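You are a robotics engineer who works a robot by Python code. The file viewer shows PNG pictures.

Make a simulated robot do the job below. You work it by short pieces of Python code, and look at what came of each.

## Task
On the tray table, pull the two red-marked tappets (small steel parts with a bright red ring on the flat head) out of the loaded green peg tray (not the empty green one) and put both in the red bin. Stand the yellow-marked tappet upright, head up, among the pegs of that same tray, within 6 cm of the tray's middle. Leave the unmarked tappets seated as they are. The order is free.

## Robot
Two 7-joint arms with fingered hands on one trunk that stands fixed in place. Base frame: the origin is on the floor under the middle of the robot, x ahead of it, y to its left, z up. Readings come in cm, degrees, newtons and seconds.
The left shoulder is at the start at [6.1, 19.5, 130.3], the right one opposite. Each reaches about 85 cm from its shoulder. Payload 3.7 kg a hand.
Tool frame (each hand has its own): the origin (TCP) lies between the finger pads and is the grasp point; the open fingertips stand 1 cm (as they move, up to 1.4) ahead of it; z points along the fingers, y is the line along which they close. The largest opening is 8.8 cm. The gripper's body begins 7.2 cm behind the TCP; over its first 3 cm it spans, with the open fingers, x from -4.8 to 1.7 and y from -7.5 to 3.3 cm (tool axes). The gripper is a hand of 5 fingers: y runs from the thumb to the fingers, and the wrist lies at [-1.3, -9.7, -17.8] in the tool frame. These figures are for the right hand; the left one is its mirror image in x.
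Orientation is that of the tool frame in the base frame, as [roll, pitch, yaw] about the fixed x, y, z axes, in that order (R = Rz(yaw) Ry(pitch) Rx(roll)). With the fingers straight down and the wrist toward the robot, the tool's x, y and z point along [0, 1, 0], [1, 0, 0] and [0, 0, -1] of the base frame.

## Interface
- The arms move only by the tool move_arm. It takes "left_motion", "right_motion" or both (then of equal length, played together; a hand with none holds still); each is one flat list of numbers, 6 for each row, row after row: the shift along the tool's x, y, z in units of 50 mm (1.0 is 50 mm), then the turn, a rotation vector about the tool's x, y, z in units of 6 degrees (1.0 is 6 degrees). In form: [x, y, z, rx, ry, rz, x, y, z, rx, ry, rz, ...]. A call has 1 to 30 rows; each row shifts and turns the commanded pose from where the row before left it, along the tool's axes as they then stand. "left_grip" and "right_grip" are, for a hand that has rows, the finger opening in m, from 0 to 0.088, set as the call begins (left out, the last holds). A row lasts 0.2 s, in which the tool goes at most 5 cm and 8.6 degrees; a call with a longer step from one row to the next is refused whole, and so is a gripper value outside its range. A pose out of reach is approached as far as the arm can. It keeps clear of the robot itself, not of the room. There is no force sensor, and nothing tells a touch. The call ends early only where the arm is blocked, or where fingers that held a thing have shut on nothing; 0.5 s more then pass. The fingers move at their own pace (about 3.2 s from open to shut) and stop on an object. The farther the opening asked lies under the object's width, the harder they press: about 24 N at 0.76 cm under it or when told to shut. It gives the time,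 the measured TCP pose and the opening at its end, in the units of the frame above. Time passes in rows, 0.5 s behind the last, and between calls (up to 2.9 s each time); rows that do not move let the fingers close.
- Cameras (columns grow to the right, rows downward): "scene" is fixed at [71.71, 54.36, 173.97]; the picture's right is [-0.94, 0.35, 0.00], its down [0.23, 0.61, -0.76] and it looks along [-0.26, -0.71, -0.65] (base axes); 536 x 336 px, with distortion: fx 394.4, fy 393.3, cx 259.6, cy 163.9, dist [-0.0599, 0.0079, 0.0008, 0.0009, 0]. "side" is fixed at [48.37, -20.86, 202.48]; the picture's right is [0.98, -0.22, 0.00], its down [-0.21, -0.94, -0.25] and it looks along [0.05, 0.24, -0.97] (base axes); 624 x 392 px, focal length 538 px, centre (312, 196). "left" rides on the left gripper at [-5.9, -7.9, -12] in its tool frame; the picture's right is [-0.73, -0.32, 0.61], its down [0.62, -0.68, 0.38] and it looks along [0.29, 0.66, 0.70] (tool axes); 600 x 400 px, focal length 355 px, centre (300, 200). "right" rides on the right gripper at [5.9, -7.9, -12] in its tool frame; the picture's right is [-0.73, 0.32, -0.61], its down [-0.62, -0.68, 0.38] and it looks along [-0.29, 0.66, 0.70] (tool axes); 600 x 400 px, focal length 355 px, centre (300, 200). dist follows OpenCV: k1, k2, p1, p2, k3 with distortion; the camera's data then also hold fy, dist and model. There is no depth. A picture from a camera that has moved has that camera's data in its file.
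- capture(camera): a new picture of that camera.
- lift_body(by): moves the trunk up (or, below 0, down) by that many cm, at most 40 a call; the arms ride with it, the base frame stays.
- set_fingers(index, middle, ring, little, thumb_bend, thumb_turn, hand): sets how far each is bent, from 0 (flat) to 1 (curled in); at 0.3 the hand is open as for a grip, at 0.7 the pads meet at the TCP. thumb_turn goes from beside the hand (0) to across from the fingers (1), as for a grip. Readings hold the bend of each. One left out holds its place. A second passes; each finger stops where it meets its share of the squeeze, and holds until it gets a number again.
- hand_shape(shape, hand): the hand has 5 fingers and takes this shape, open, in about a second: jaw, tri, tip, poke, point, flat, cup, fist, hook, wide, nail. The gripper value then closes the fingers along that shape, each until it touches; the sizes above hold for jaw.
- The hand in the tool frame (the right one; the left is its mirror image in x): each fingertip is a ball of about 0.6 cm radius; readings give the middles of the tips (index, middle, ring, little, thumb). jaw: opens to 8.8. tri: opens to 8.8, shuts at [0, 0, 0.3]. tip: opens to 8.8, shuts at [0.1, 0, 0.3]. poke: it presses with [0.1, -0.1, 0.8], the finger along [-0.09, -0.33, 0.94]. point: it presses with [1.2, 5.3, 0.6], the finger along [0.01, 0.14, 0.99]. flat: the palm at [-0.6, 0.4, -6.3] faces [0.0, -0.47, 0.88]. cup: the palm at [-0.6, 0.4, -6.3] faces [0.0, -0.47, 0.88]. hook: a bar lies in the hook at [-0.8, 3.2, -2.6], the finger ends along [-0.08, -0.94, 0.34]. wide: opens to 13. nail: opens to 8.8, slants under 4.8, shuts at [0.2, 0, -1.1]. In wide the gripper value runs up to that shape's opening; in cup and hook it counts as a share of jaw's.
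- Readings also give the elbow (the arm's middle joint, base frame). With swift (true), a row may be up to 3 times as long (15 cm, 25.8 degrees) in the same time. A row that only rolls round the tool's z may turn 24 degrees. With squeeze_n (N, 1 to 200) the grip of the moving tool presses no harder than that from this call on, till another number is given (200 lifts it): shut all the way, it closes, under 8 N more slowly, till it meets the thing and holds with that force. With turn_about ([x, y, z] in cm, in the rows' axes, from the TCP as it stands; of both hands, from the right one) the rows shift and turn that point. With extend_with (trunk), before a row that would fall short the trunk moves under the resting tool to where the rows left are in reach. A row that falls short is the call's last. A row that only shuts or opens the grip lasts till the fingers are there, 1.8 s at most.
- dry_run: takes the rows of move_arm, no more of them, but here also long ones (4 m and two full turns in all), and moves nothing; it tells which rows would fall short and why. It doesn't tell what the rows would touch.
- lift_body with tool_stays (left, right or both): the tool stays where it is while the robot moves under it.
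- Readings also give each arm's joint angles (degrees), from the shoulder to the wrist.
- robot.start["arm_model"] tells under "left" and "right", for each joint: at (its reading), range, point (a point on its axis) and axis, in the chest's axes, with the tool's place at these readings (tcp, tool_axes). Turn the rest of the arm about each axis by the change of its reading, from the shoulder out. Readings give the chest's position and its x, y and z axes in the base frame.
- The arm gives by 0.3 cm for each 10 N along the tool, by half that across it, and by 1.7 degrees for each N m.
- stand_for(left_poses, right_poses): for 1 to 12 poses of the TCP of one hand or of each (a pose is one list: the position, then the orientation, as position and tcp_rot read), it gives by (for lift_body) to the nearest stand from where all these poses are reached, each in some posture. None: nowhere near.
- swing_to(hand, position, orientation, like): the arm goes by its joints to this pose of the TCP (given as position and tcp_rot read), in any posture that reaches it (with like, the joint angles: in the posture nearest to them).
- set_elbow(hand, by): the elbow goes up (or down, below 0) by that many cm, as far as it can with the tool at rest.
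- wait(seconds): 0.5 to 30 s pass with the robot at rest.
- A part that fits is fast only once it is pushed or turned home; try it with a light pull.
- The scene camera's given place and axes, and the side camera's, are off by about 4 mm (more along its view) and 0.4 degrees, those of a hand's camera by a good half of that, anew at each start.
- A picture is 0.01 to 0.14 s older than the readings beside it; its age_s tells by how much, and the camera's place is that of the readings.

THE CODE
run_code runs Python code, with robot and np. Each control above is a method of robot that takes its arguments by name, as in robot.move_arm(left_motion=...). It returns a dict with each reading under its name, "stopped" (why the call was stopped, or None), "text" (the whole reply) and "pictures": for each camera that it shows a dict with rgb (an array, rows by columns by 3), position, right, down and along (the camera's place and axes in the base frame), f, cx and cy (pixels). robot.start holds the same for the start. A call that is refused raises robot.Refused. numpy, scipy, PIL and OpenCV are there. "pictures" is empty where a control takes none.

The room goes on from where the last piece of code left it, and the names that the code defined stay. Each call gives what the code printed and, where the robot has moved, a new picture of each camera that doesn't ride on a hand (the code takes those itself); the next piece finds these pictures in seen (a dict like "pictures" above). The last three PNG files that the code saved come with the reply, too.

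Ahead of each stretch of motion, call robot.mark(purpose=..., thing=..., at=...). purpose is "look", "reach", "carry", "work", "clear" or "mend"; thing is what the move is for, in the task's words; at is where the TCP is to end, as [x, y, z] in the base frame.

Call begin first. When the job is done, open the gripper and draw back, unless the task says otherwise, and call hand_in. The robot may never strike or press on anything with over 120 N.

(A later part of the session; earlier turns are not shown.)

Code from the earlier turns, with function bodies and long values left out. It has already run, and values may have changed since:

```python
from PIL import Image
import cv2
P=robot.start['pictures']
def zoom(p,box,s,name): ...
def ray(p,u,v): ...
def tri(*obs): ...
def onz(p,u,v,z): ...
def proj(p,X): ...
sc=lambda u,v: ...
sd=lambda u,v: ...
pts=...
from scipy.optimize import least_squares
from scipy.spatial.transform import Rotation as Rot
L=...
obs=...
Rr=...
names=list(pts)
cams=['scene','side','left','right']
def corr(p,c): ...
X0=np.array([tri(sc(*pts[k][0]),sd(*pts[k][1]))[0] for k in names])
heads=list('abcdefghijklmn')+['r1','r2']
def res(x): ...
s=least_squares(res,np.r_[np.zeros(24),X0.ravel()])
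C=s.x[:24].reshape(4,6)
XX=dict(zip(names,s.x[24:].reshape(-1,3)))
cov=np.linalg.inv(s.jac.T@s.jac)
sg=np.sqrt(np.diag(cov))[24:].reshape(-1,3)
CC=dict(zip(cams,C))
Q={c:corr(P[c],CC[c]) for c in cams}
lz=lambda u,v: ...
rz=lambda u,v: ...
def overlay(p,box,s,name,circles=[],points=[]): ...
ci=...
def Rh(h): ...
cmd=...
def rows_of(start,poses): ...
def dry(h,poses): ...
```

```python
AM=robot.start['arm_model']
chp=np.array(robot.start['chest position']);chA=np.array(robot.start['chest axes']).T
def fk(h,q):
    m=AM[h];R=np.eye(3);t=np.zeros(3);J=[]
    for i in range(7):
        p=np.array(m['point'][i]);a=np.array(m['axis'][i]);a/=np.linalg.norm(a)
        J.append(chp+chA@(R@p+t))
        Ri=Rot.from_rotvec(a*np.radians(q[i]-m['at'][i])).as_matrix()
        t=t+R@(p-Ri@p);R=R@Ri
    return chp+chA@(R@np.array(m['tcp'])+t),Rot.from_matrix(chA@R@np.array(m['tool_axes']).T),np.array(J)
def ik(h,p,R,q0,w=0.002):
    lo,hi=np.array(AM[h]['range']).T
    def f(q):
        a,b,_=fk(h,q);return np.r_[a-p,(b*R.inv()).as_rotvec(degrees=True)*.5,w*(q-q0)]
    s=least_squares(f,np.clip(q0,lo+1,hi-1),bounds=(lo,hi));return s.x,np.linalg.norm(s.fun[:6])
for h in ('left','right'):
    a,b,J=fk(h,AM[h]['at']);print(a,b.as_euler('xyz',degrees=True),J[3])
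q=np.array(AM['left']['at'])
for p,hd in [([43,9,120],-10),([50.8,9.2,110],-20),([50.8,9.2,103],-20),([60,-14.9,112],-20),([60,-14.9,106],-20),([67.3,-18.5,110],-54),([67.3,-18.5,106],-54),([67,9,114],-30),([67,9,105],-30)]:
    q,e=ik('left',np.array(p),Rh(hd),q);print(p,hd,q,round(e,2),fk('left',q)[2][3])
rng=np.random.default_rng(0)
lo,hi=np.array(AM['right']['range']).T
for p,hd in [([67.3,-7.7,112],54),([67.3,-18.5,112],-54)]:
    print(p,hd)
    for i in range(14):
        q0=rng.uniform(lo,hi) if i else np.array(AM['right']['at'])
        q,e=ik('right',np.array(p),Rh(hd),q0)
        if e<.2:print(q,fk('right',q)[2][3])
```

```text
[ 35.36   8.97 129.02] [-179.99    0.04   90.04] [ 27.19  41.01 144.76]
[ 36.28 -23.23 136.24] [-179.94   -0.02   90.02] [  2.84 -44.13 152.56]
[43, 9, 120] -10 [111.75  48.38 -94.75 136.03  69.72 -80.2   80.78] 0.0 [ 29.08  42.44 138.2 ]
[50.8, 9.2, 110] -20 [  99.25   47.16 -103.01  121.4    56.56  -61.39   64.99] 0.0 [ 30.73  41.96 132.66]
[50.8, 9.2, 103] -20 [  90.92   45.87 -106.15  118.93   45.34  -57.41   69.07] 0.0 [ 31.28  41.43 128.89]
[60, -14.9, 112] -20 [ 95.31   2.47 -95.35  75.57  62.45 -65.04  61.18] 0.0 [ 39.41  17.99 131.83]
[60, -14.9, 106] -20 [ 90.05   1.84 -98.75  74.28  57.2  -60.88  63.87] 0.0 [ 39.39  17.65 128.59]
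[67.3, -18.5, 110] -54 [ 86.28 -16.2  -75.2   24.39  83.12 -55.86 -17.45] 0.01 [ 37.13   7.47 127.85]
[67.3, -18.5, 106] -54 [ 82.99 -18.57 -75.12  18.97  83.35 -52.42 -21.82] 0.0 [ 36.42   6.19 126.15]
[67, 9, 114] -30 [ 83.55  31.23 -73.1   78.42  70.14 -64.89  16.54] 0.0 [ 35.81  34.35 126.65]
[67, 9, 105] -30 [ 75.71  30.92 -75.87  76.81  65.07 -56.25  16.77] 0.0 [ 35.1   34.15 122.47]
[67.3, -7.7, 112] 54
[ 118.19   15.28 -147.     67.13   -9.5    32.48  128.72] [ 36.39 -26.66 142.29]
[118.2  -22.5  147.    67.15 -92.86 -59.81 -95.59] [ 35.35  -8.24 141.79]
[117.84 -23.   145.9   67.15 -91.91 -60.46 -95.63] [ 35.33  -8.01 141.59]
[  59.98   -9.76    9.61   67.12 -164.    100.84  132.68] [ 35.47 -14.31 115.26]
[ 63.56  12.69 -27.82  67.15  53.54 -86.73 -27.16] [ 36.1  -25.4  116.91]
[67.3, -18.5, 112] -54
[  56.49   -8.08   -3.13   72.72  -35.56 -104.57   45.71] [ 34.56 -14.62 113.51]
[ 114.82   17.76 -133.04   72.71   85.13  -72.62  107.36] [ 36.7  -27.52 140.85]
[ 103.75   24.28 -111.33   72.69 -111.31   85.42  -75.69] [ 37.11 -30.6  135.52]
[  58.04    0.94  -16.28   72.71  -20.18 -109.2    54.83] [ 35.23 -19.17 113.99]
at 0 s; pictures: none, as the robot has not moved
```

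```python
q0=np.array(AM['right']['at'])
for like in ([110,25,-115,75,-110,85,-75],[100,25,-100,75,-115,90,-80]):
    q1,e=ik('right',np.array([66,-18,119]),Rh(-50),np.array(like,float),0.01);print(q1,e)
    for t in np.linspace(0,1,9):
        a,b,J=fk('right',q0+(q1-q0)*t);print('  ',a,b.as_euler('xyz',degrees=True),J[3])
    q=q1
    for p,hd in [([67.3,-18.5,106],-54),([67.3,-18.5,113],-54),([67,-5,114],-15),([67,9,114],25),([67,9,105],25),([67.3,-7.7,112],54),([67.3,-7.7,106],54),([69,9,114],54),([69,9,105],54)]:
        q,e=ik('right',np.array(p),Rh(hd),q);print(p,hd,q,round(e,2),fk('right',q)[2][3])
```

```text
[ 112.72   25.86 -112.63   77.27 -105.68   87.09  -80.13] 0.0019506731487974912
   [ 36.28 -23.23 136.24] [-179.94   -0.02   90.02] [  2.84 -44.13 152.56]
   [ 38.87 -30.98 136.52] [-179.97  -17.01   74.77] [  1.64 -48.93 145.36]
   [ 41.96 -35.97 132.94] [-171.32  -30.33   60.94] [  3.56 -51.87 137.96]
   [ 46.24 -36.59 127.33] [-157.51  -36.2    48.02] [  8.31 -52.75 131.8 ]
   [ 51.08 -33.   121.75] [-146.02  -34.2    40.13] [ 14.99 -51.57 128.05]
   [ 55.41 -27.05 117.45] [-142.37  -27.     39.17] [ 22.3 -48.5 127.3]
   [ 58.9  -21.38 114.93] [-147.21  -17.21   41.74] [ 28.87 -43.86 129.53]
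   [ 62.2  -18.16 114.9 ] [-159.88   -7.08   43.04] [ 33.55 -38.04 134.14]
   [ 66. -18. 119.] [180.  -0.  40.] [ 35.63 -31.48 140.13]
[67.3, -18.5, 106] -54 [ 100.18   22.54 -116.78   71.36 -111.92   79.28  -71.51] 0.0 [ 37.69 -29.75 133.36]
[67.3, -18.5, 113] -54 [ 106.5    23.62 -114.45   72.69 -108.27   84.22  -75.66] 0.0 [ 36.96 -30.3  136.89]
[67, -5, 114] -15 [ 106.59   17.84 -110.46   77.65 -110.31   68.64  -98.32] 0.0 [ 37.83 -26.98 137.36]
[67, 9, 114] 25 [ 100.17    5.96 -101.58   63.46 -100.73   53.48 -140.33] 0.0 [ 39.22 -20.   134.33]
[67, 9, 105] 25 [  92.41    4.76 -105.67   61.56 -107.37   46.37 -136.54] 0.0 [ 39.46 -19.34 129.61]
[67.3, -7.7, 112] 54 [ 102.51   32.09 -108.22   84.41  -89.99   39.81 -172.  ] 5.82 [ 35.44 -34.73 134.68]
[67.3, -7.7, 106] 54 [ 100.95   29.68 -116.72   82.5   -89.99   30.52 -172.  ] 5.45 [ 36.14 -33.61 133.56]
[69, 9, 114] 54 [  97.48    9.22  -98.04   63.67  -89.97   46.97 -172.  ] 4.3 [ 39.27 -21.86 132.94]
[69, 9, 105] 54 [  92.63    7.3  -106.85   61.22  -89.98   36.7  -172.  ] 4.13 [ 39.43 -20.84 129.67]
[ 105.14   27.83  -99.82   77.26 -114.66   94.21  -82.75] 0.0016101684854957893
   [ 36.28 -23.23 136.24] [-179.94   -0.02   90.02] [  2.84 -44.13 152.56]
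   [ 38.91 -31.1  136.79] [179.1  -15.08  75.31] [  1.8  -48.82 145.61]
   [ 41.87 -36.65 133.55] [-174.04  -27.2    62.07] [  3.58 -51.76 138.41]
   [ 45.93 -38.26 128.11] [-162.33  -32.97   49.81] [  7.97 -52.75 132.21]
   [ 50.74 -35.8  122.46] [-151.86  -31.68   41.63] [ 14.26 -51.77 128.06]
   [ 55.36 -30.59 118.05] [-147.69  -25.35   39.44] [ 21.34 -48.93 126.59]
   [ 59.24 -24.79 115.57] [-151.15  -16.41   40.94] [ 28.02 -44.51 127.87]
   [ 62.62 -20.33 115.55] [-161.99   -7.     42.14] [ 33.22 -38.87 131.51]
   [ 66. -18. 119.] [-180.   -0.   40.] [ 36.19 -32.38 136.69]
[67.3, -18.5, 106] -54 [  93.34   24.88 -104.15   71.36 -121.     85.73  -74.74] 0.0 [ 37.47 -30.83 130.19]
[67.3, -18.5, 113] -54 [  99.45   25.72 -101.78   72.68 -117.49   90.91  -78.48] 0.0 [ 37.13 -31.26 133.63]
[67, -5, 114] -15 [  99.76   19.56  -99.4    77.64 -117.81   75.23 -101.42] 0.0 [ 38.18 -27.82 134.06]
[67, 9, 114] 25 [  95.34    6.57  -92.79   63.46 -107.88   58.54 -141.89] 0.0 [ 39.41 -20.29 131.98]
[67, 9, 105] 25 [  87.65    5.69  -96.68   61.56 -114.09   51.24 -138.99] 0.0 [ 39.33 -19.8  127.29]
[67.3, -7.7, 112] 54 [ 102.5    32.09 -108.21   84.41  -89.99   39.81 -172.  ] 5.82 [ 35.44 -34.73 134.68]
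[67.3, -7.7, 106] 54 [ 100.95   29.68 -116.72   82.5   -89.99   30.52 -172.  ] 5.45 [ 36.14 -33.61 133.56]
[69, 9, 114] 54 [  97.48    9.22  -98.04   63.67  -89.97   46.97 -172.  ] 4.3 [ 39.27 -21.86 132.94]
[69, 9, 105] 54 [  92.63    7.3  -106.86   61.22  -89.98   36.7  -172.  ] 4.13 [ 39.43 -20.84 129.67]
at 0 s; pictures: none, as the robot has not moved
```

```python
for tp,hd,like in (([64,-11,120],54,[100,30,-100,75,80,-50,-10]),([64,-11,120],54,[120,30,-130,75,110,-50,-40]),([64,-11,120],54,[80,30,-60,75,60,-70,-10]),([58,-14,124],45,[100,30,-80,75,70,-70,-10])):
    q1,e=ik('right',np.array(tp),Rh(hd),np.array(like,float),0.01);print(q1,e)
    for t in np.linspace(0,1,9):
        a,b,J=fk('right',q0+(q1-q0)*t);print('  ',a,b.as_euler('xyz',degrees=True),J[3])
q=q1
for p,hd in [([67.3,-7.7,112],54),([67.3,-7.7,106],54),([69,9,114],54),([69,9,105],54),([67,-5,114],0),([67.3,-18.5,113],-54),([67.3,-18.5,106],-54),([67,9,114],0),([67,9,105],0)]:
    q,e=ik('right',np.array(p),Rh(hd),q);print(p,hd,q,round(e,2),fk('right',q)[2][3])
```

```text
[ 99.49  36.99 -88.83  77.18 103.74 -60.83 -15.39] 0.009428226897031914
   [ 36.28 -23.23 136.24] [-179.94   -0.02   90.02] [  2.84 -44.13 152.56]
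   [ 38.37 -20.86 142.47] [-167.55  -49.99   69.59] [  1.7  -48.47 146.24]
   [ 42.21 -25.08 151.48] [-65.35 -62.8  -32.79] [  2.96 -51.38 139.63]
   [ 48.36 -34.69 155.42] [-34.38 -16.39 -58.14] [  6.52 -52.68 133.72]
   [ 57.17 -42.24 150.78] [-25.64  31.76 -54.64] [ 11.87 -52.34 129.38]
   [ 66.16 -41.41 140.52] [ -7.57  76.04 -33.72] [ 18.23 -50.42 127.19]
   [ 71.1  -32.4  129.96] [151.57  62.84 129.14] [ 24.65 -47.06 127.39]
   [ 69.84 -20.56 122.72] [165.02  28.17 141.66] [ 30.22 -42.53 129.81]
   [ 64. -11. 120.] [180.     0.01 143.99] [ 34.19 -37.09 133.95]
[ 117.41   33.24 -119.57   77.15  128.55  -46.2   -24.33] 0.0037425376863073284
   [ 36.28 -23.23 136.24] [-179.94   -0.02   90.02] [  2.84 -44.13 152.56]
   [ 37.7  -21.48 141.52] [-160.94  -50.46   64.56] [  1.29 -48.7  145.7 ]
   [ 41.81 -25.58 149.44] [-64.37 -55.77 -30.14] [  2.77 -51.63 138.62]
   [ 49.14 -33.73 151.9 ] [-36.04  -8.76 -49.91] [  7.03 -52.76 132.72]
   [ 59.15 -37.91 146.28] [-25.92  39.01 -43.44] [ 13.23 -52.06 129.11]
   [ 67.86 -33.54 136.29] [ 7.27 81.48 -6.1 ] [ 20.14 -49.69 128.42]
   [ 71.04 -23.91 126.8 ] [152.16  58.16 141.75] [ 26.44 -45.92 130.65]
   [ 68.64 -15.42 120.85] [165.53  25.23 149.7 ] [ 31.02 -41.08 135.28]
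   [ 64. -11. 120.] [-180.    0.  144.] [ 33.15 -35.52 141.41]
[ 78.94  31.01 -52.86  77.17  80.22 -80.24 -14.7 ] 0.005918329472691267
   [ 36.28 -23.23 136.24] [-179.94   -0.02   90.02] [  2.84 -44.13 152.56]
   [ 38.96 -19.86 143.77] [-175.48  -50.39   77.17] [  2.45 -48.57 146.24]
   [ 42.3  -24.19 154.36] [-55.46 -71.15 -43.79] [  4.02 -51.48 139.55]
   [ 47.23 -35.41 159.75] [-26.32 -23.01 -68.57] [  7.49 -52.7  133.24]
   [ 54.92 -46.04 155.56] [-19.68  25.85 -64.65] [ 12.52 -52.16 128.03]
   [ 63.98 -48.21 144.2 ] [ -5.27  71.36 -46.69] [ 18.55 -49.89 124.46]
   [ 70.33 -39.81 131.8 ] [152.27  65.78 115.99] [ 24.88 -46.04 122.83]
   [ 70.37 -25.17 123.22] [166.47  29.75 133.72] [ 30.73 -40.83 123.17]
   [ 64. -11. 120.] [180.     0.01 143.99] [ 35.43 -34.55 125.23]
[ 94.23  47.05 -73.09  95.61  90.62 -71.31   4.29] 0.010820012942269398
   [ 36.28 -23.23 136.24] [-179.94   -0.02   90.02] [  2.84 -44.13 152.56]
   [ 37.81 -19.52 142.18] [-169.44  -48.64   71.2 ] [  1.57 -48.06 146.94]
   [ 40.6  -22.   151.63] [-70.31 -64.75 -28.06] [  2.29 -50.86 141.01]
   [ 45.18 -30.49 157.38] [-35.01 -19.67 -57.11] [  4.98 -52.43 135.54]
   [ 52.18 -38.84 155.23] [-23.93  28.39 -53.24] [  9.32 -52.69 131.2 ]
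   [ 60.   -40.54 146.7 ] [  3.33  72.19 -24.85] [ 14.76 -51.66 128.53]
   [ 64.92 -34.09 136.44] [139.74  62.47 113.5 ] [ 20.62 -49.42 127.81]
   [ 64.09 -23.45 128.31] [160.56  27.59 131.39] [ 26.18 -46.09 129.06]
   [ 58.01 -14.   124.  ] [-179.99    0.    135.  ] [ 30.78 -41.86 132.04]
[67.3, -7.7, 112] 54 [ 84.06  28.07 -75.61  67.15  90.45 -61.48 -18.7 ] 0.0 [ 36.58 -32.55 126.68]
[67.3, -7.7, 106] 54 [ 78.8   27.57 -76.87  65.74  88.9  -56.21 -21.03] 0.0 [ 36.23 -32.27 123.8 ]
[69, 9, 114] 54 [ 89.01   1.8  -77.73  44.08  87.77 -60.12 -14.57] 0.0 [ 39.39 -17.58 129.07]
[69, 9, 105] 54 [ 81.16   0.75 -79.64  41.25  85.89 -52.72 -18.07] 0.0 [ 38.86 -16.94 124.44]
[67, -5, 114] 0 [ 85.99  22.93 -77.62  79.89  51.97 -77.71  56.73] 0.0 [ 37.73 -29.73 127.49]
[67.3, -18.5, 113] -54 [  85.74   25.69  -77.86   72.71   44.39 -101.65   93.56] 0.0 [ 37.19 -31.24 127.4 ]
[67.3, -18.5, 106] -54 [ 79.8   25.35 -80.14  71.39  41.31 -95.92  96.8 ] 0.0 [ 36.77 -31.04 124.07]
[67, 9, 114] 0 [ 87.63   0.98 -78.81  61.69  48.71 -78.69  60.72] 0.0 [ 39.32 -17.09 128.22]
[67, 9, 105] 0 [ 80.05   0.67 -82.96  59.74  43.37 -71.4   63.91] 0.0 [ 38.7  -16.87 123.64]
at 0 s; pictures: none, as the robot has not moved
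```

```python
dry('left',[([67.3,-7.7,112],Rh(-45)),([67.3,-7.7,106],Rh(-45)),([67.3,-7.7,114],Rh(-45)),([68,9,114],Rh(-45)),([68,9,105],Rh(-45)),([68,9,112],Rh(-45)),([67.3,-18.5,112],Rh(-45)),([67.3,-18.5,106],Rh(-45))])
robot.mark(purpose='reach',thing='first red-marked tappet',at=[67.3,-7.7,106.1])
r=robot.hand_shape(shape='tip',hand='left');print(r['text'])
c=robot.capture(camera='left');print(c.keys());Image.fromarray(c['pictures']['left']['rgb']).resize((1200,800),Image.BICUBIC).save('a.png')
c2=robot.capture(camera='scene');zoom(c2['pictures']['scene'],(310,80,420,180),8,'b.png')
```

```text
left every row is in reach
left fingertips at the last pose, as now bent (base frame): [[70.4, -22.4, 105.8], [71.5, -21.5, 105.7], [72.4, -20.5, 106.0], [73.2, -19.4, 107.6], [63.7, -15.1, 105.9]] 

t: 0.9
left_position: [35.46, 9.04, 128.99]
left_tcp_rot: [180.0, 0.0, 90.1]
left_finger_gap: 8.8
left_shape: tip
left_bend: [0.31, 0.9, 0.92, 0.93, 0.33, 0.97]
left_fingertips: [[0.01, 4.88, 0.25], [0.76, -0.29, -3.48], [2.0, -0.67, -4.27], [3.12, -0.76, -4.73], [-0.01, -4.95, 0.12]]
left_joint angles: [125.8, 45.1, -83.3, 140.7, 91.9, -94.6, 95.6]
left_elbow: [27.27, 40.92, 144.73]
right_position: [36.23, -23.29, 136.17]
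right_tcp_rot: [-179.8, 0.0, 90.0]
right_finger_gap: 8.79
right_shape: jaw
right_bend: [0.3, 0.3, 0.3, 0.3, 0.3, 0.97]
right_fingertips: [[0.45, 4.88, 0.2], [-0.9, 4.99, 0.33], [-2.27, 5.09, -0.01], [-3.56, 4.79, -1.56], [-0.01, -5.01, 0.12]]
right_joint angles: [17.5, 130.3, 21.1, 131.5, -63.7, 62.3, -129.8]
right_elbow: [3.44, -44.18, 152.58]
trunk travel left (down, up): [-31.9, 9.6]
chest position: [4.06, 0.05, 130.35]
chest axes: [[0.9993, 0.0, -0.0374], [0.0, 1.0, 0.0], [0.0374, 0.0, 0.9993]]
dict_keys(['stopped', 'text', 'taken', 'pictures'])
at 1 s; pictures: scene, side, a.png, b.png
```

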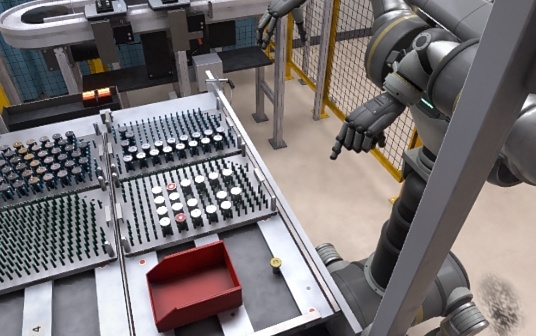

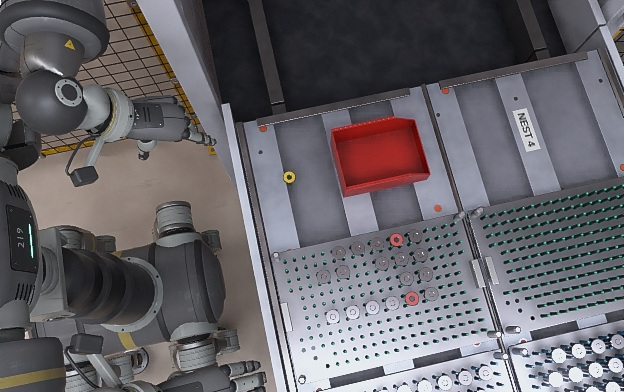

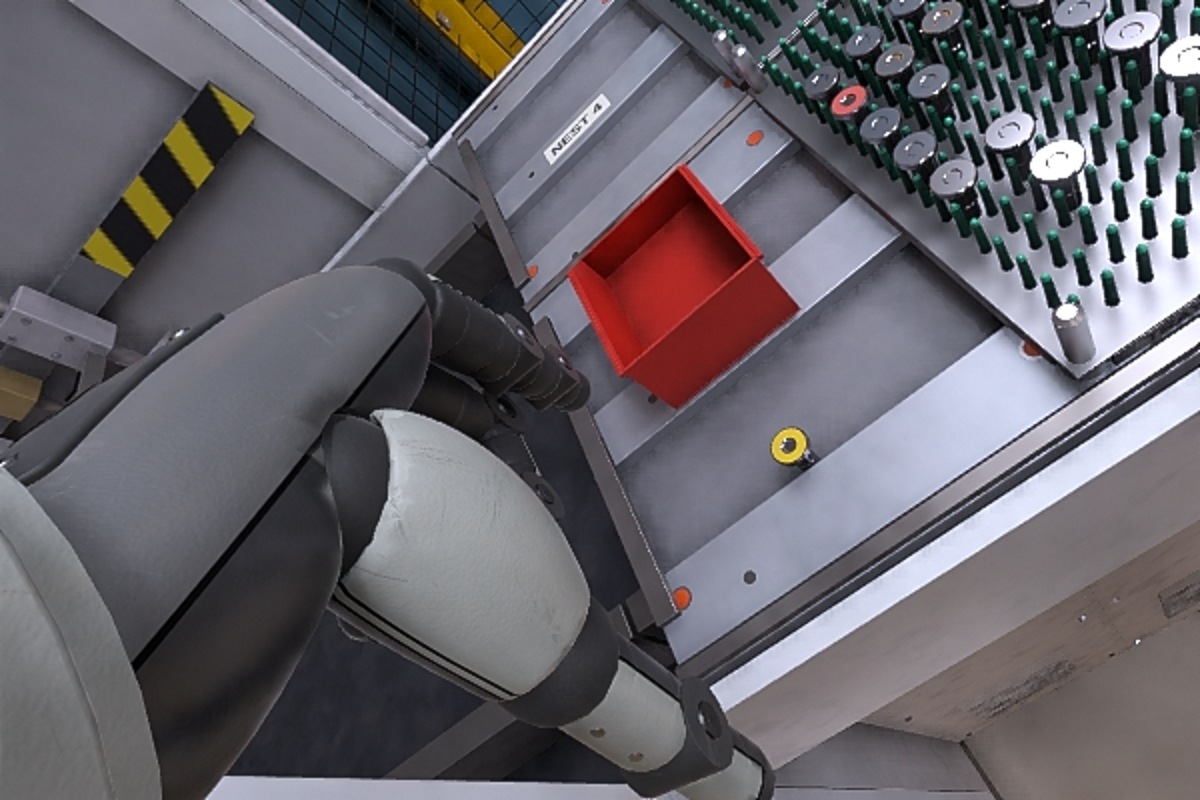

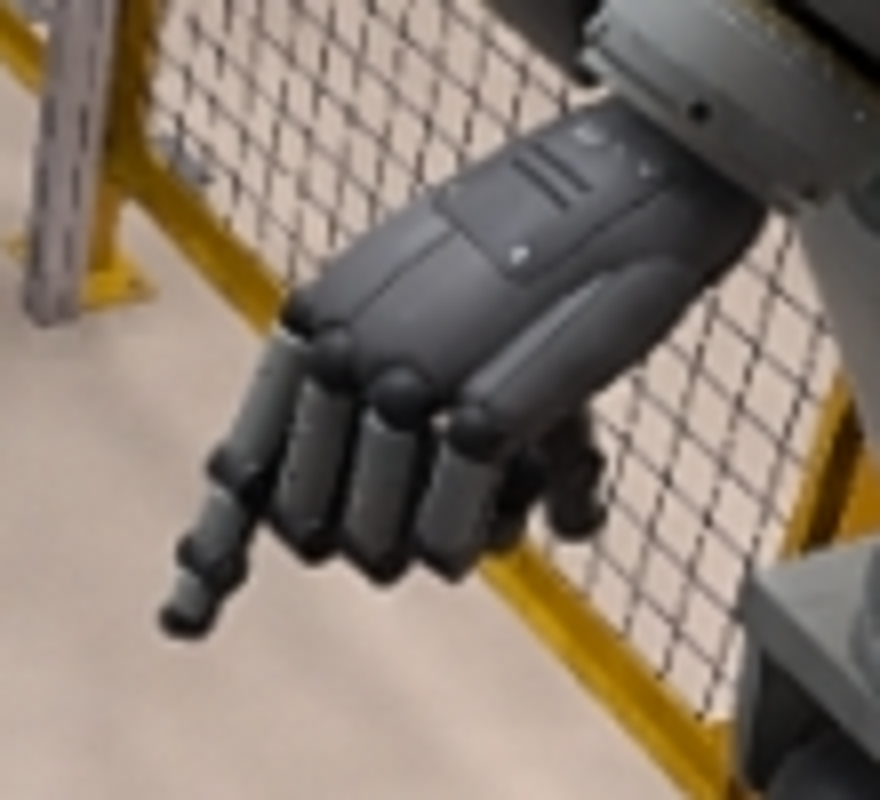

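```python
from scipy.spatial.transform import Slerp
def plan(way,R1=None,v=3.5,acc=1.2,rnd=2.5,vs=None,ve=None,rotwin=(0,1)):
    # smooth path through waypoints with rounded corners; v in cm per row; vs/ve=(length,speed) slow start / end
    p0,R0=cmd['left'];R1=R0 if R1 is None else R1
    W=[p0]+[np.array(w,float) for w in way];pl=[W[0]]
    for i in range(1,len(W)-1):
        a,b,c=W[i-1],W[i],W[i+1];la,lc=np.linalg.norm(a-b),np.linalg.norm(c-b)
        A=b+(a-b)/la*min(rnd,la/2);Cc=b+(c-b)/lc*min(rnd,lc/2)
        pl+=[(1-t)**2*A+2*t*(1-t)*b+t*t*Cc for t in np.linspace(0,1,12)]
    pl=np.array(pl+[W[-1]]);S=np.r_[0,np.cumsum(np.linalg.norm(np.diff(pl,axis=0),axis=1))];Lx=S[-1]
    s=np.linspace(0,Lx,800);m=(s[1:]+s[:-1])/2
    vv=np.minimum(v,np.minimum(np.sqrt(2*acc*m),np.sqrt(2*acc*(Lx-m))))
    if vs: vv=np.minimum(vv,np.sqrt(vs[1]**2+2*acc*np.maximum(0,m-vs[0])))
    if ve: vv=np.minimum(vv,np.sqrt(ve[1]**2+2*acc*np.maximum(0,Lx-m-ve[0])))
    T=np.r_[0,np.cumsum(np.diff(s)/vv)];n=int(np.ceil(T[-1]))
    sk=np.interp(np.linspace(0,T[-1],n+1)[1:],T,s);sl=Slerp([0,1],Rot.concatenate([R0,R1]))
    return [(np.array([np.interp(a,S,pl[:,j]) for j in range(3)]),sl(float(np.clip((a/Lx-rotwin[0])/(rotwin[1]-rotwin[0]),0,1)))) for a in sk]
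def show(r):
    print('stopped',r['stopped'],{k:r[k] for k in ('t','left_position','left_tcp_rot','left_finger_gap','left_joint angles')},'index',r['left_fingertips'][0],'thumb',r['left_fingertips'][4])
def go(poses,**kw):
    global last
    last=robot.move_arm(left_motion=rows_of(cmd['left'],poses),**kw);show(last)
    if last['stopped']:
        print(last['text']);cmd['left']=(np.array(last['left_position']),Rot.from_euler('xyz',last['left_tcp_rot'],degrees=True))
    else: cmd['left']=poses[-1]
    return last
shots={}
def snap(name,save='a.png'):
    p=robot.capture(camera='left')['pictures']['left'];shots[name]=(p,last)
    if save: Image.fromarray(p['rgb']).resize((1200,800),Image.BICUBIC).save(save)
    return p
ps=plan([[67.27,-7.7,113],[67.27,-7.7,109.5]],Rh(-45),rnd=6);print(len(ps))
go(ps,left_grip=0.035);p=snap('pre1')
grid=lambda i,j:np.array([67.25+3.61*i,-7.69-3.61*j,105.64])
occ=[(1,0),(0,0),(-1,0),(-2,0),(-3,0),(1,1),(0,1),(-1,1),(-3,1),(-4,1),(1,2),(0,2),(1,3),(0,3),(-1,3),(-2,3),(-3,3),(-4,3)]
def tipsW(r):
    R=Rot.from_euler('xyz',r['left_tcp_rot'],degrees=True);return np.array(r['left_position'])+R.apply(np.array(r['left_fingertips'])[[0,4]])
overlay(corr(p,CC['left']),(0,0,600,400),2,'a.png',[(grid(*o),1.25,(255,255,0)) for o in occ],[(t,(0,255,255)) for t in tipsW(last)])
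```

```text
15
stopped stopped in row 4 (left hand): the arm was blocked; the commanded pose is now the measured one {'t': 2.2, 'left_position': [38.25, 7.43, 127.5], 'left_tcp_rot': [180.0, -0.1, 86.1], 'left_finger_gap': 4.02, 'left_joint angles': [121.5, 43.2, -85.6, 137.0, 85.7, -91.2, 90.2]} index [-0.08, 2.37, 0.23] thumb [-0.06, -2.67, 0.3]
t: 2.2
left_position: [38.25, 7.43, 127.5]
left_tcp_rot: [180.0, -0.1, 86.1]
left_finger_gap: 4.02
left_shape: tip
left_bend: [0.53, 0.93, 0.95, 0.96, 0.5, 1.0]
left_fingertips: [[-0.08, 2.37, 0.23], [0.86, -0.29, -4.03], [2.07, -0.54, -4.56], [3.07, -0.76, -5.22], [-0.06, -2.67, 0.3]]
left_joint angles: [121.5, 43.2, -85.6, 137.0, 85.7, -91.2, 90.2]
left_elbow: [28.88, 40.21, 143.3]
right_position: [36.1, -23.32, 136.23]
right_tcp_rot: [-179.9, 0.0, 90.0]
right_finger_gap: 8.79
right_shape: jaw
right_bend: [0.3, 0.3, 0.3, 0.3, 0.3, 0.97]
right_fingertips: [[0.45, 4.88, 0.2], [-0.9, 4.99, 0.33], [-2.27, 5.09, -0.01], [-3.56, 4.79, -1.56], [-0.01, -5.01, 0.12]]
right_joint angles: [17.5, 130.3, 21.1, 131.5, -63.7, 62.3, -129.9]
right_elbow: [3.44, -44.18, 152.58]
left joints allow a turn about the tool's z of: [240.0, -110.0]
trunk travel left (down, up): [-31.9, 9.6]
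chest position: [4.08, -0.06, 130.32]
chest axes: [[0.9993, 0.0, -0.0365], [0.0, 1.0, 0.0002], [0.0365, -0.0002, 0.9993]]
stopped in row 4 (left hand): the arm was blocked; the commanded pose is now the measured one
at 2 s; pictures: scene, side, a.png
```

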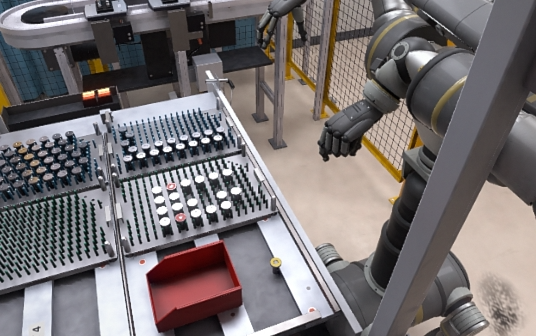

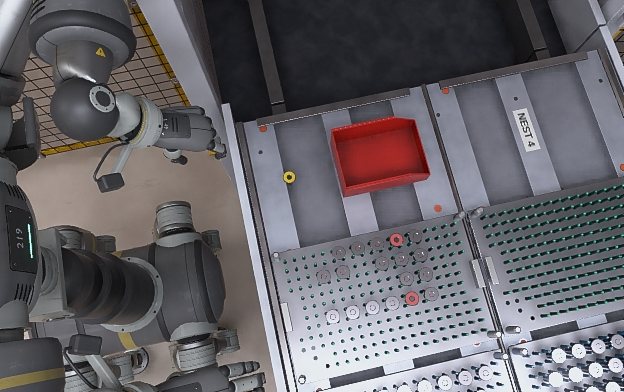

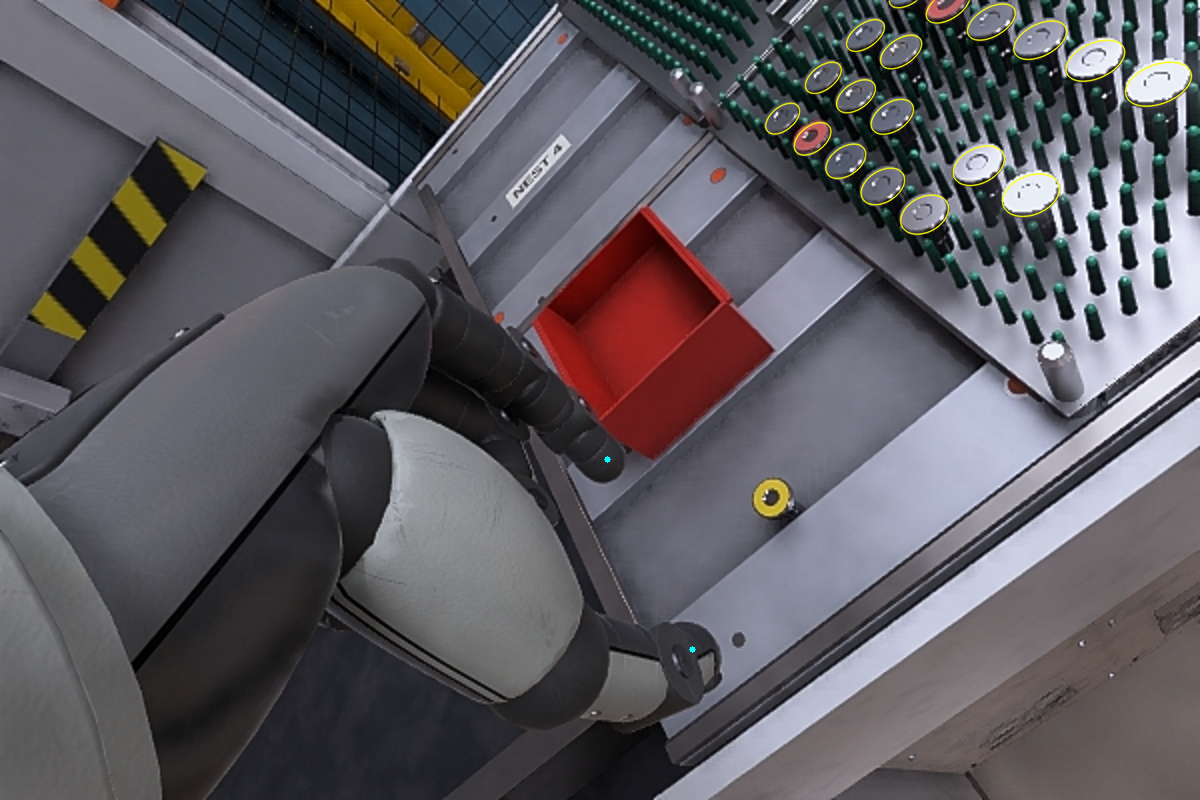

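```python
zoom(seen['side'],(0,0,300,200),4,'a.png');zoom(seen['scene'],(336,0,536,336),3,'b.png')
print(proj(Q['side'],last['left_elbow']),proj(Q['scene'],last['left_elbow']))
```

```text
[ 67.58 -94.94] [580.45 201.5 ]
at 2 s; pictures: a.png, b.png
```

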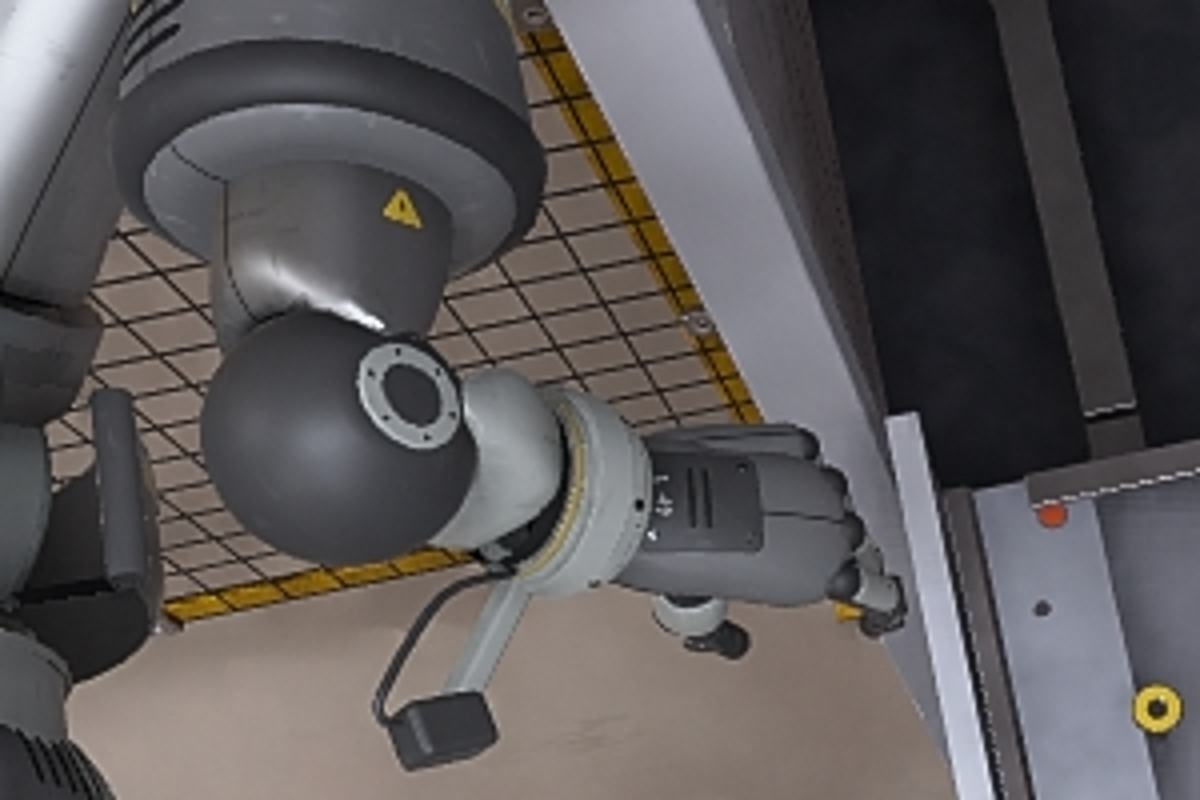

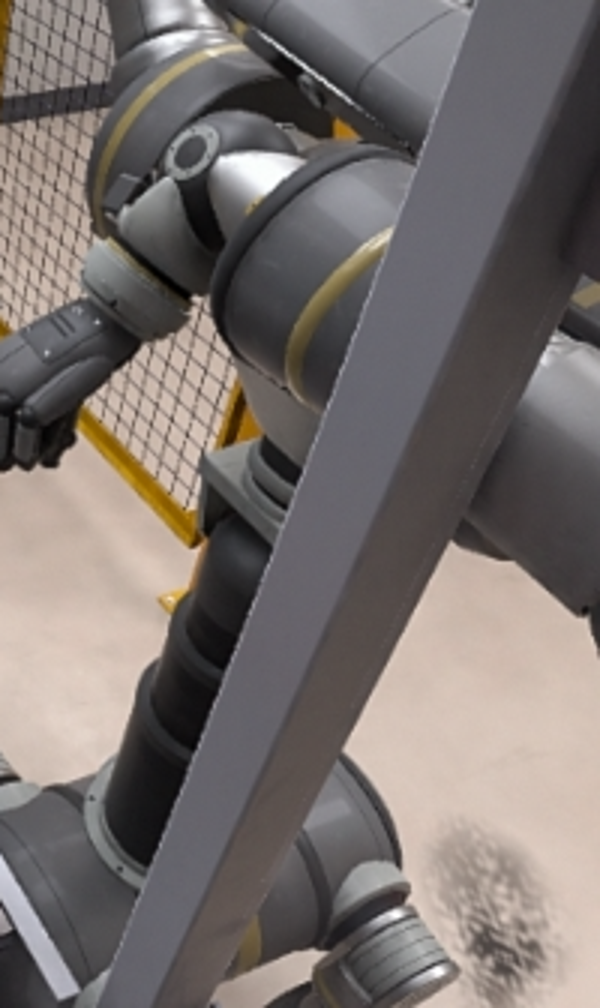

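```python
def bearing(p,u,v):
    o,d=ray(p,u,v);return o[:2],d[:2]/np.linalg.norm(d[:2])
A={'L':[(472,0),(330,400),(100,1000)],'M':[(600,30),(440,380),(185,990)],'R':[(585,275),(455,535),(215,1000)]}
B={'L':[(545,0),(760,420)],'M':[(700,0),(860,400)],'R':[(810,0),(885,400)]}
for k,v in A.items(): print('scene',k,[bearing(Q['scene'],336+a/3,b/3)[1].round(3).tolist() for a,b in v])
for k,v in B.items(): print('side',k,[bearing(Q['side'],a/4,b/4)[1].round(3).tolist() for a,b in v])
for ka in A:
    for kb in B:
        o1,d1=bearing(Q['scene'],336+A[ka][1][0]/3,A[ka][1][1]/3);o2,d2=bearing(Q['side'],B[kb][0][0]/4,0)
        t=np.linalg.solve(np.c_[d1,-d2],o2-o1);print(ka,kb,o1+t[0]*d1)
q=np.array(AM['left']['at'])
for pp,R in ps:
    q,e=ik('left',pp,R,q);J=fk('left',q)[2];print(pp,J[3],J[4],J[5])
```

```text
scene L [[-0.781, -0.625], [-0.783, -0.622], [-0.787, -0.617]]
scene M [[-0.832, -0.555], [-0.829, -0.56], [-0.846, -0.534]]
scene R [[-0.863, -0.505], [-0.864, -0.504], [-0.867, -0.498]]
side L [[-0.269, 0.963], [-0.271, 0.962]]
side M [[-0.175, 0.985], [-0.176, 0.984]]
side R [[-0.101, 0.995], [-0.153, 0.988]]
L L [35.3  25.64]
L M [39.47 28.96]
L R [42.96 31.73]
M L [34.28 29.29]
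M M [38.86 32.38]
M R [42.63 34.93]
R L [33.47 32.2 ]
R M [38.39 35.07]
R R [42.38 37.41]
[ 36.03   8.73 128.71] [ 27.51  40.9  144.45] [ 28.75  30.87 146.34] [ 26.37  10.13 146.48]
[ 37.53   7.94 127.95] [ 28.33  40.47 143.81] [ 29.87  30.46 145.57] [ 27.92   9.67 145.73]
[ 39.97   6.66 126.73] [ 29.58  39.72 142.79] [ 31.63  29.77 144.35] [ 30.47   8.92 144.5 ]
[ 42.77   5.19 125.32] [ 30.91  38.78 141.64] [ 33.56  28.94 142.97] [ 33.43   8.06 143.1 ]
[ 45.56   3.72 123.92] [ 32.16  37.73 140.53] [ 35.42  28.04 141.63] [ 36.43   7.18 141.69]
[ 48.35   2.25 122.51] [ 33.35  36.53 139.43] [ 37.23  27.05 140.32] [ 39.46   6.29 140.29]
[ 51.14   0.78 121.11] [ 34.48  35.18 138.34] [ 39.    25.97 139.03] [ 42.53   5.38 138.88]
[ 53.93  -0.68 119.71] [ 35.56  33.63 137.23] [ 40.72  24.75 137.74] [ 45.63   4.46 137.48]
[ 56.73  -2.15 118.3 ] [ 36.58  31.87 136.08] [ 42.39  23.39 136.44] [ 48.77   3.51 136.08]
[ 59.52  -3.62 116.9 ] [ 37.53  29.83 134.85] [ 44.01  21.85 135.09] [ 51.95   2.54 134.67]
[ 62.31  -5.09 115.49] [ 38.37  27.45 133.5 ] [ 45.54  20.08 133.65] [ 55.15   1.55 133.27]
[ 65.04  -6.52 113.94] [ 39.04  24.66 131.95] [ 46.92  18.05 132.01] [ 58.32   0.56 131.71]
[ 67.05  -7.59 112.01] [ 39.38  22.13 130.3 ] [ 47.82  16.26 130.17] [ 60.74  -0.14 129.78]
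[ 67.27  -7.7  110.2 ] [ 39.39  21.75 129.16] [ 47.95  16.07 128.75] [ 61.22  -0.04 127.97]
[ 67.27  -7.7  109.5 ] [ 39.38  21.7  128.73] [ 47.97  16.07 128.22] [ 61.32   0.04 127.28]
at 2 s; pictures: none, as the robot has not moved
```

```python
for uv in [(318,115),(276,146),(259,119),(395,200)]: print(uv,onz(Q['scene'],*uv,0))
print('hose end',tri((Q['scene'],206,82),(Q['right'],476,130)))
print('box corner',tri((Q['scene'],196,66),(Q['right'],396,53)))
q1,e=ik('right',np.array([60,-17,122]),Rh(-45),np.array([105,30,-100,85,-112,92,-85.]),0.01);print(q1,e)
pp=[]
for t in np.linspace(0,1,11):
    a,b,J=fk('right',q0+(q1-q0)*t);print(a,J[3],J[5]);pp+=[(a,(255,0,0)),(J[3],(0,255,0)),(J[5],(0,255,255))]
overlay(corr(seen['scene'],CC['scene']),(120,0,420,180),4,'a.png',[],pp)
dry('left',[([35.3,9,130],Rh(0)),([33,9.5,136],Rh(0))])
q=np.array(last['left_joint angles'])
for p_ in ([35.3,9,130],[33,9.5,136]):
    q,e=ik('left',np.array(p_),Rh(0),q);print(q,e,fk('left',q)[2][3:6])
```

```text
(318, 115) [ -62.49 -169.83    0.  ]
(276, 146) [ -16.76 -145.48    0.  ]
(259, 119) [ -17.43 -181.1     0.  ]
(395, 200) [-64.16 -70.88   0.  ]
hose end (array([ 54.44, -28.73, 133.78]), [np.float64(6.436647098972869), np.float64(6.436647098972896)])
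box corner (array([ 57.24, -23.04, 135.92]), [np.float64(1.8493483659974619), np.float64(1.8493483659974668)])
[ 110.15   34.41  -98.88   94.39 -111.36   98.58  -79.08] 0.005114922125788548
[ 36.28 -23.23 136.24] [  2.84 -44.13 152.56] [ 26.61 -24.49 154.03]
[ 37.61 -29.07 136.54] [  1.5  -47.82 147.33] [ 26.96 -31.56 153.64]
[ 39.09 -33.44 134.78] [  1.93 -50.55 141.78] [ 28.09 -37.29 151.4 ]
[ 41.21 -35.67 131.63] [  4.13 -52.21 136.55] [ 30.48 -40.96 148.02]
[ 44.03 -35.53 127.97] [  7.86 -52.76 132.25] [ 34.14 -42.1  144.42]
[ 47.24 -33.27 124.54] [ 12.69 -52.18 129.33] [ 38.63 -40.59 141.4 ]
[ 50.39 -29.54 121.85] [ 18.08 -50.55 128.11] [ 43.23 -36.7  139.43]
[ 53.18 -25.25 120.08] [ 23.42 -47.95 128.65] [ 47.21 -30.98 138.6 ]
[ 55.58 -21.33 119.33] [ 28.14 -44.52 130.84] [ 50.06 -24.24 138.64]
[ 57.79 -18.48 119.82] [ 31.74 -40.42 134.38] [ 51.66 -17.33 139.13]
[ 60. -17. 122.] [ 33.9  -35.82 138.83] [ 52.26 -11.04 139.78]
left every row is in reach
left fingertips at the last pose, as now bent (base frame): [[35.6, 9.4, 135.8], [32.9, 10.3, 140.1], [32.6, 11.6, 140.7], [32.5, 12.6, 141.3], [30.5, 9.5, 135.8]] 

[126.55  45.01 -82.24 139.58  93.33 -95.25  94.61] 0.00013571868954985155 [[ 26.99  40.98 145.08]
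 [ 28.09  30.99 147.26]
 [ 25.62  10.27 147.77]]
[133.23  44.89 -76.36 134.33 103.77 -99.68  90.96] 0.00017526706790148356 [[ 24.93  40.97 147.65]
 [ 25.7   31.35 151.19]
 [ 23.32  10.77 153.77]]
at 2 s; pictures: scene, side, a.png
```

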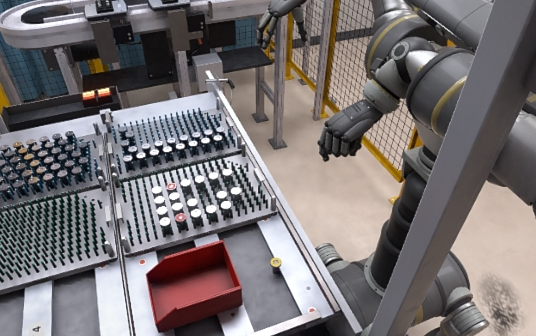

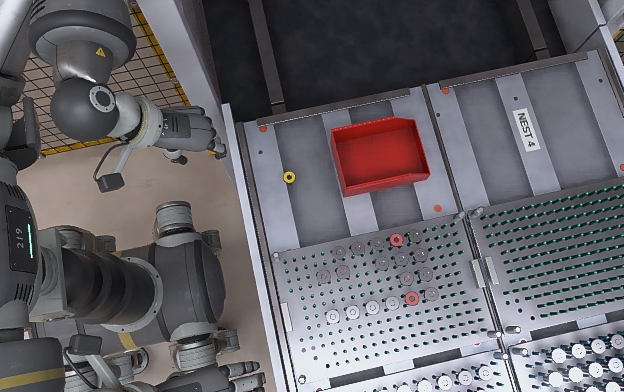

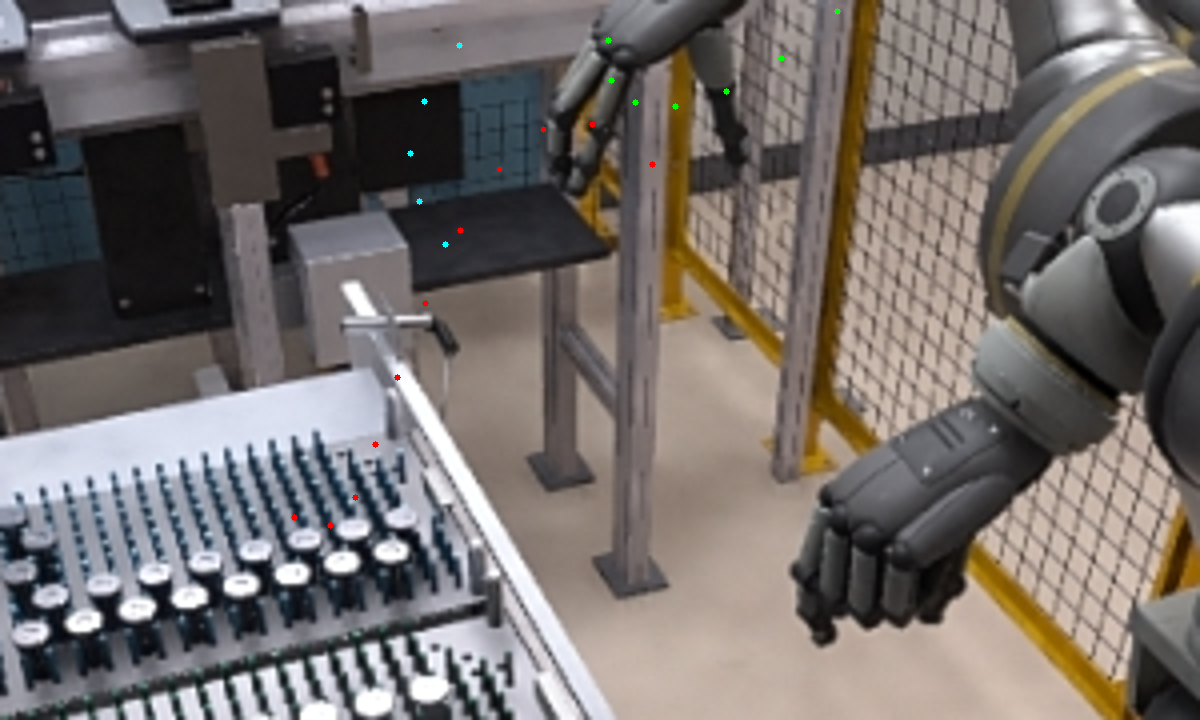

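```python
robot.mark(purpose='mend',thing='left arm, back from the frame post',at=[33,9.5,136])
go(plan([[35,9,129.5],[33,9.5,136]],Rh(0),v=2.5,rnd=3))
assert not last['stopped']
H='right'
def plan(way,R1=None,v=3.5,acc=1.2,rnd=2.5,vs=None,ve=None,rotwin=(0,1)):
    p0,R0=cmd[H];R1=R0 if R1 is None else R1
    W=[p0]+[np.array(w,float) for w in way];pl=[W[0]]
    for i in range(1,len(W)-1):
        a,b,c=W[i-1],W[i],W[i+1];la,lc=np.linalg.norm(a-b),np.linalg.norm(c-b)
        A=b+(a-b)/la*min(rnd,la/2);Cc=b+(c-b)/lc*min(rnd,lc/2)
        pl+=[(1-t)**2*A+2*t*(1-t)*b+t*t*Cc for t in np.linspace(0,1,12)]
    pl=np.array(pl+[W[-1]]);S=np.r_[0,np.cumsum(np.linalg.norm(np.diff(pl,axis=0),axis=1))];Lx=S[-1]
    s=np.linspace(0,Lx,800);m=(s[1:]+s[:-1])/2
    vv=np.minimum(v,np.minimum(np.sqrt(2*acc*m),np.sqrt(2*acc*(Lx-m))))
    if vs: vv=np.minimum(vv,np.sqrt(vs[1]**2+2*acc*np.maximum(0,m-vs[0])))
    if ve: vv=np.minimum(vv,np.sqrt(ve[1]**2+2*acc*np.maximum(0,Lx-m-ve[0])))
    T=np.r_[0,np.cumsum(np.diff(s)/vv)];n=int(np.ceil(T[-1]))
    sk=np.interp(np.linspace(0,T[-1],n+1)[1:],T,s);sl=Slerp([0,1],Rot.concatenate([R0,R1]))
    return [(np.array([np.interp(a,S,pl[:,j]) for j in range(3)]),sl(float(np.clip((a/Lx-rotwin[0])/(rotwin[1]-rotwin[0]),0,1)))) for a in sk]
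def show(r):
    print('stopped',r['stopped'],r['t'],{k:r[H+'_'+k] for k in ('position','tcp_rot','finger_gap','joint angles','elbow')},'index',r[H+'_fingertips'][0],'thumb',r[H+'_fingertips'][4])
def meas(r): return (np.array(r[H+'_position'],float),Rot.from_euler('xyz',r[H+'_tcp_rot'],degrees=True))
def go(poses,grip=None,**kw):
    global last
    if grip is not None: kw[H+'_grip']=grip
    last=robot.move_arm(**{H+'_motion':rows_of(cmd[H],poses)},**kw);show(last)
    if last['stopped']: print(last['text']);cmd[H]=meas(last)
    else: cmd[H]=poses[-1]
    return last
def snap(name):
    p=robot.capture(camera=H)['pictures'][H];shots[name]=(p,last);return p
def tipsW(r):
    p,R=meas(r);return p+R.apply(np.array(r[H+'_fingertips'])[[0,4]])
robot.mark(purpose='reach',thing='first red-marked tappet',at=[67.25,-18.5,105.7])
robot.hand_shape(shape='tip',hand='right')
last=robot.swing_to(hand='right',position=[62,-18.5,122],orientation=[180,0,45],like=[110,33,-100,90,-111,96,-79]);show(last);cmd[H]=meas(last)
p=snap('sw')
overlay(corr(p,CC[H]),(0,0,600,400),2,'a.png',[(grid(*o),1.25,(255,255,0)) for o in occ],[(t,(0,255,255)) for t in tipsW(last)])
```

```text
stopped None {'t': 3.9, 'left_position': [33.17, 9.47, 136.17], 'left_tcp_rot': [-180.0, 0.2, 90.1], 'left_finger_gap': 3.66, 'left_joint angles': [132.5, 44.6, -75.5, 133.8, 103.5, -100.3, 90.8]} index [-0.01, 2.26, 0.29] thumb [-0.02, -2.55, 0.27]
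stopped None 8.9 {'position': [61.96, -18.58, 122.08], 'tcp_rot': [179.9, 0.1, 45.0], 'finger_gap': 8.78, 'joint angles': [110.3, 34.3, -99.9, 90.0, -111.9, 96.1, -82.8], 'elbow': [34.07, -35.72, 138.64]} index [0.02, 4.94, 0.23] thumb [-0.01, -5.01, 0.12]
at 9 s; pictures: scene, side, a.png
```

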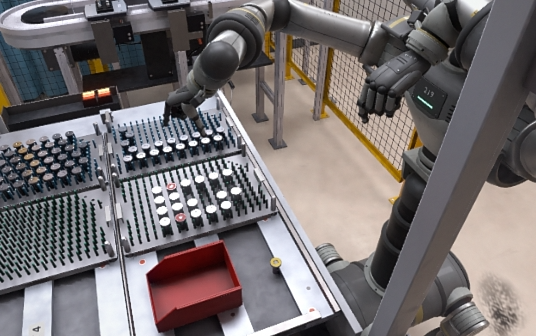

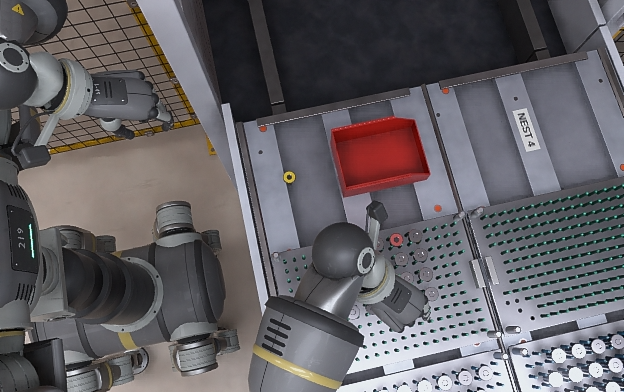

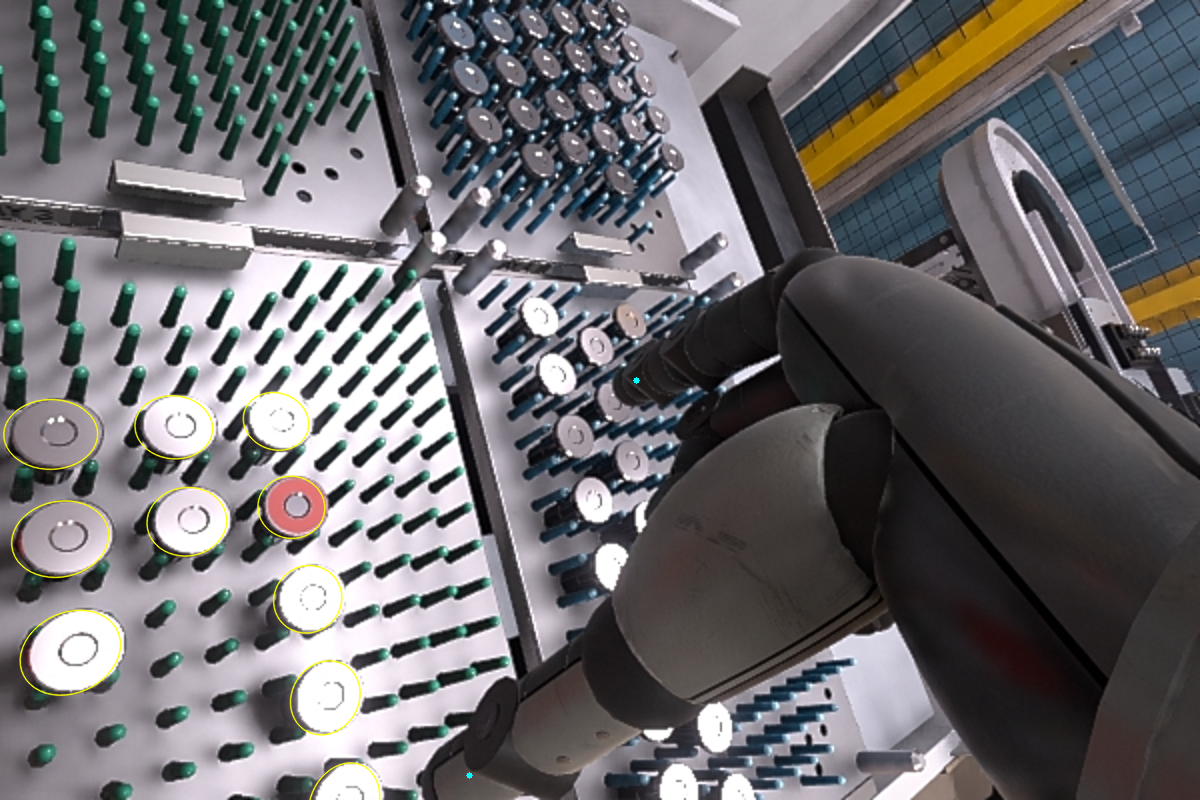

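```python
cmd[H]=(np.array([62,-18.5,122.]),Rh(-45))
go(plan([[67.35,-18.65,112],[67.35,-18.65,108.3]],Rh(-45),v=2.5,acc=.8,rnd=4),grip=0.033)
p=snap('pre2')
overlay(corr(p,CC[H]),(0,0,600,400),2,'a.png',[(grid(*o),1.25,(255,255,0)) for o in occ],[(t,(0,255,255)) for t in tipsW(last)])
print(p['position'],p['age_s'])
```

```text
stopped None 11.1 {'position': [67.35, -18.76, 108.4], 'tcp_rot': [179.8, 0.0, 45.1], 'finger_gap': 3.41, 'joint angles': [96.7, 28.5, -104.7, 76.5, -120.6, 82.1, -81.8], 'elbow': [36.97, -32.64, 131.87]} index [0.07, 2.16, 0.36] thumb [0.02, -2.33, 0.15]
[ 65.88  -8.97 120.54] 0.049
at 11 s; pictures: scene, side, a.png
```

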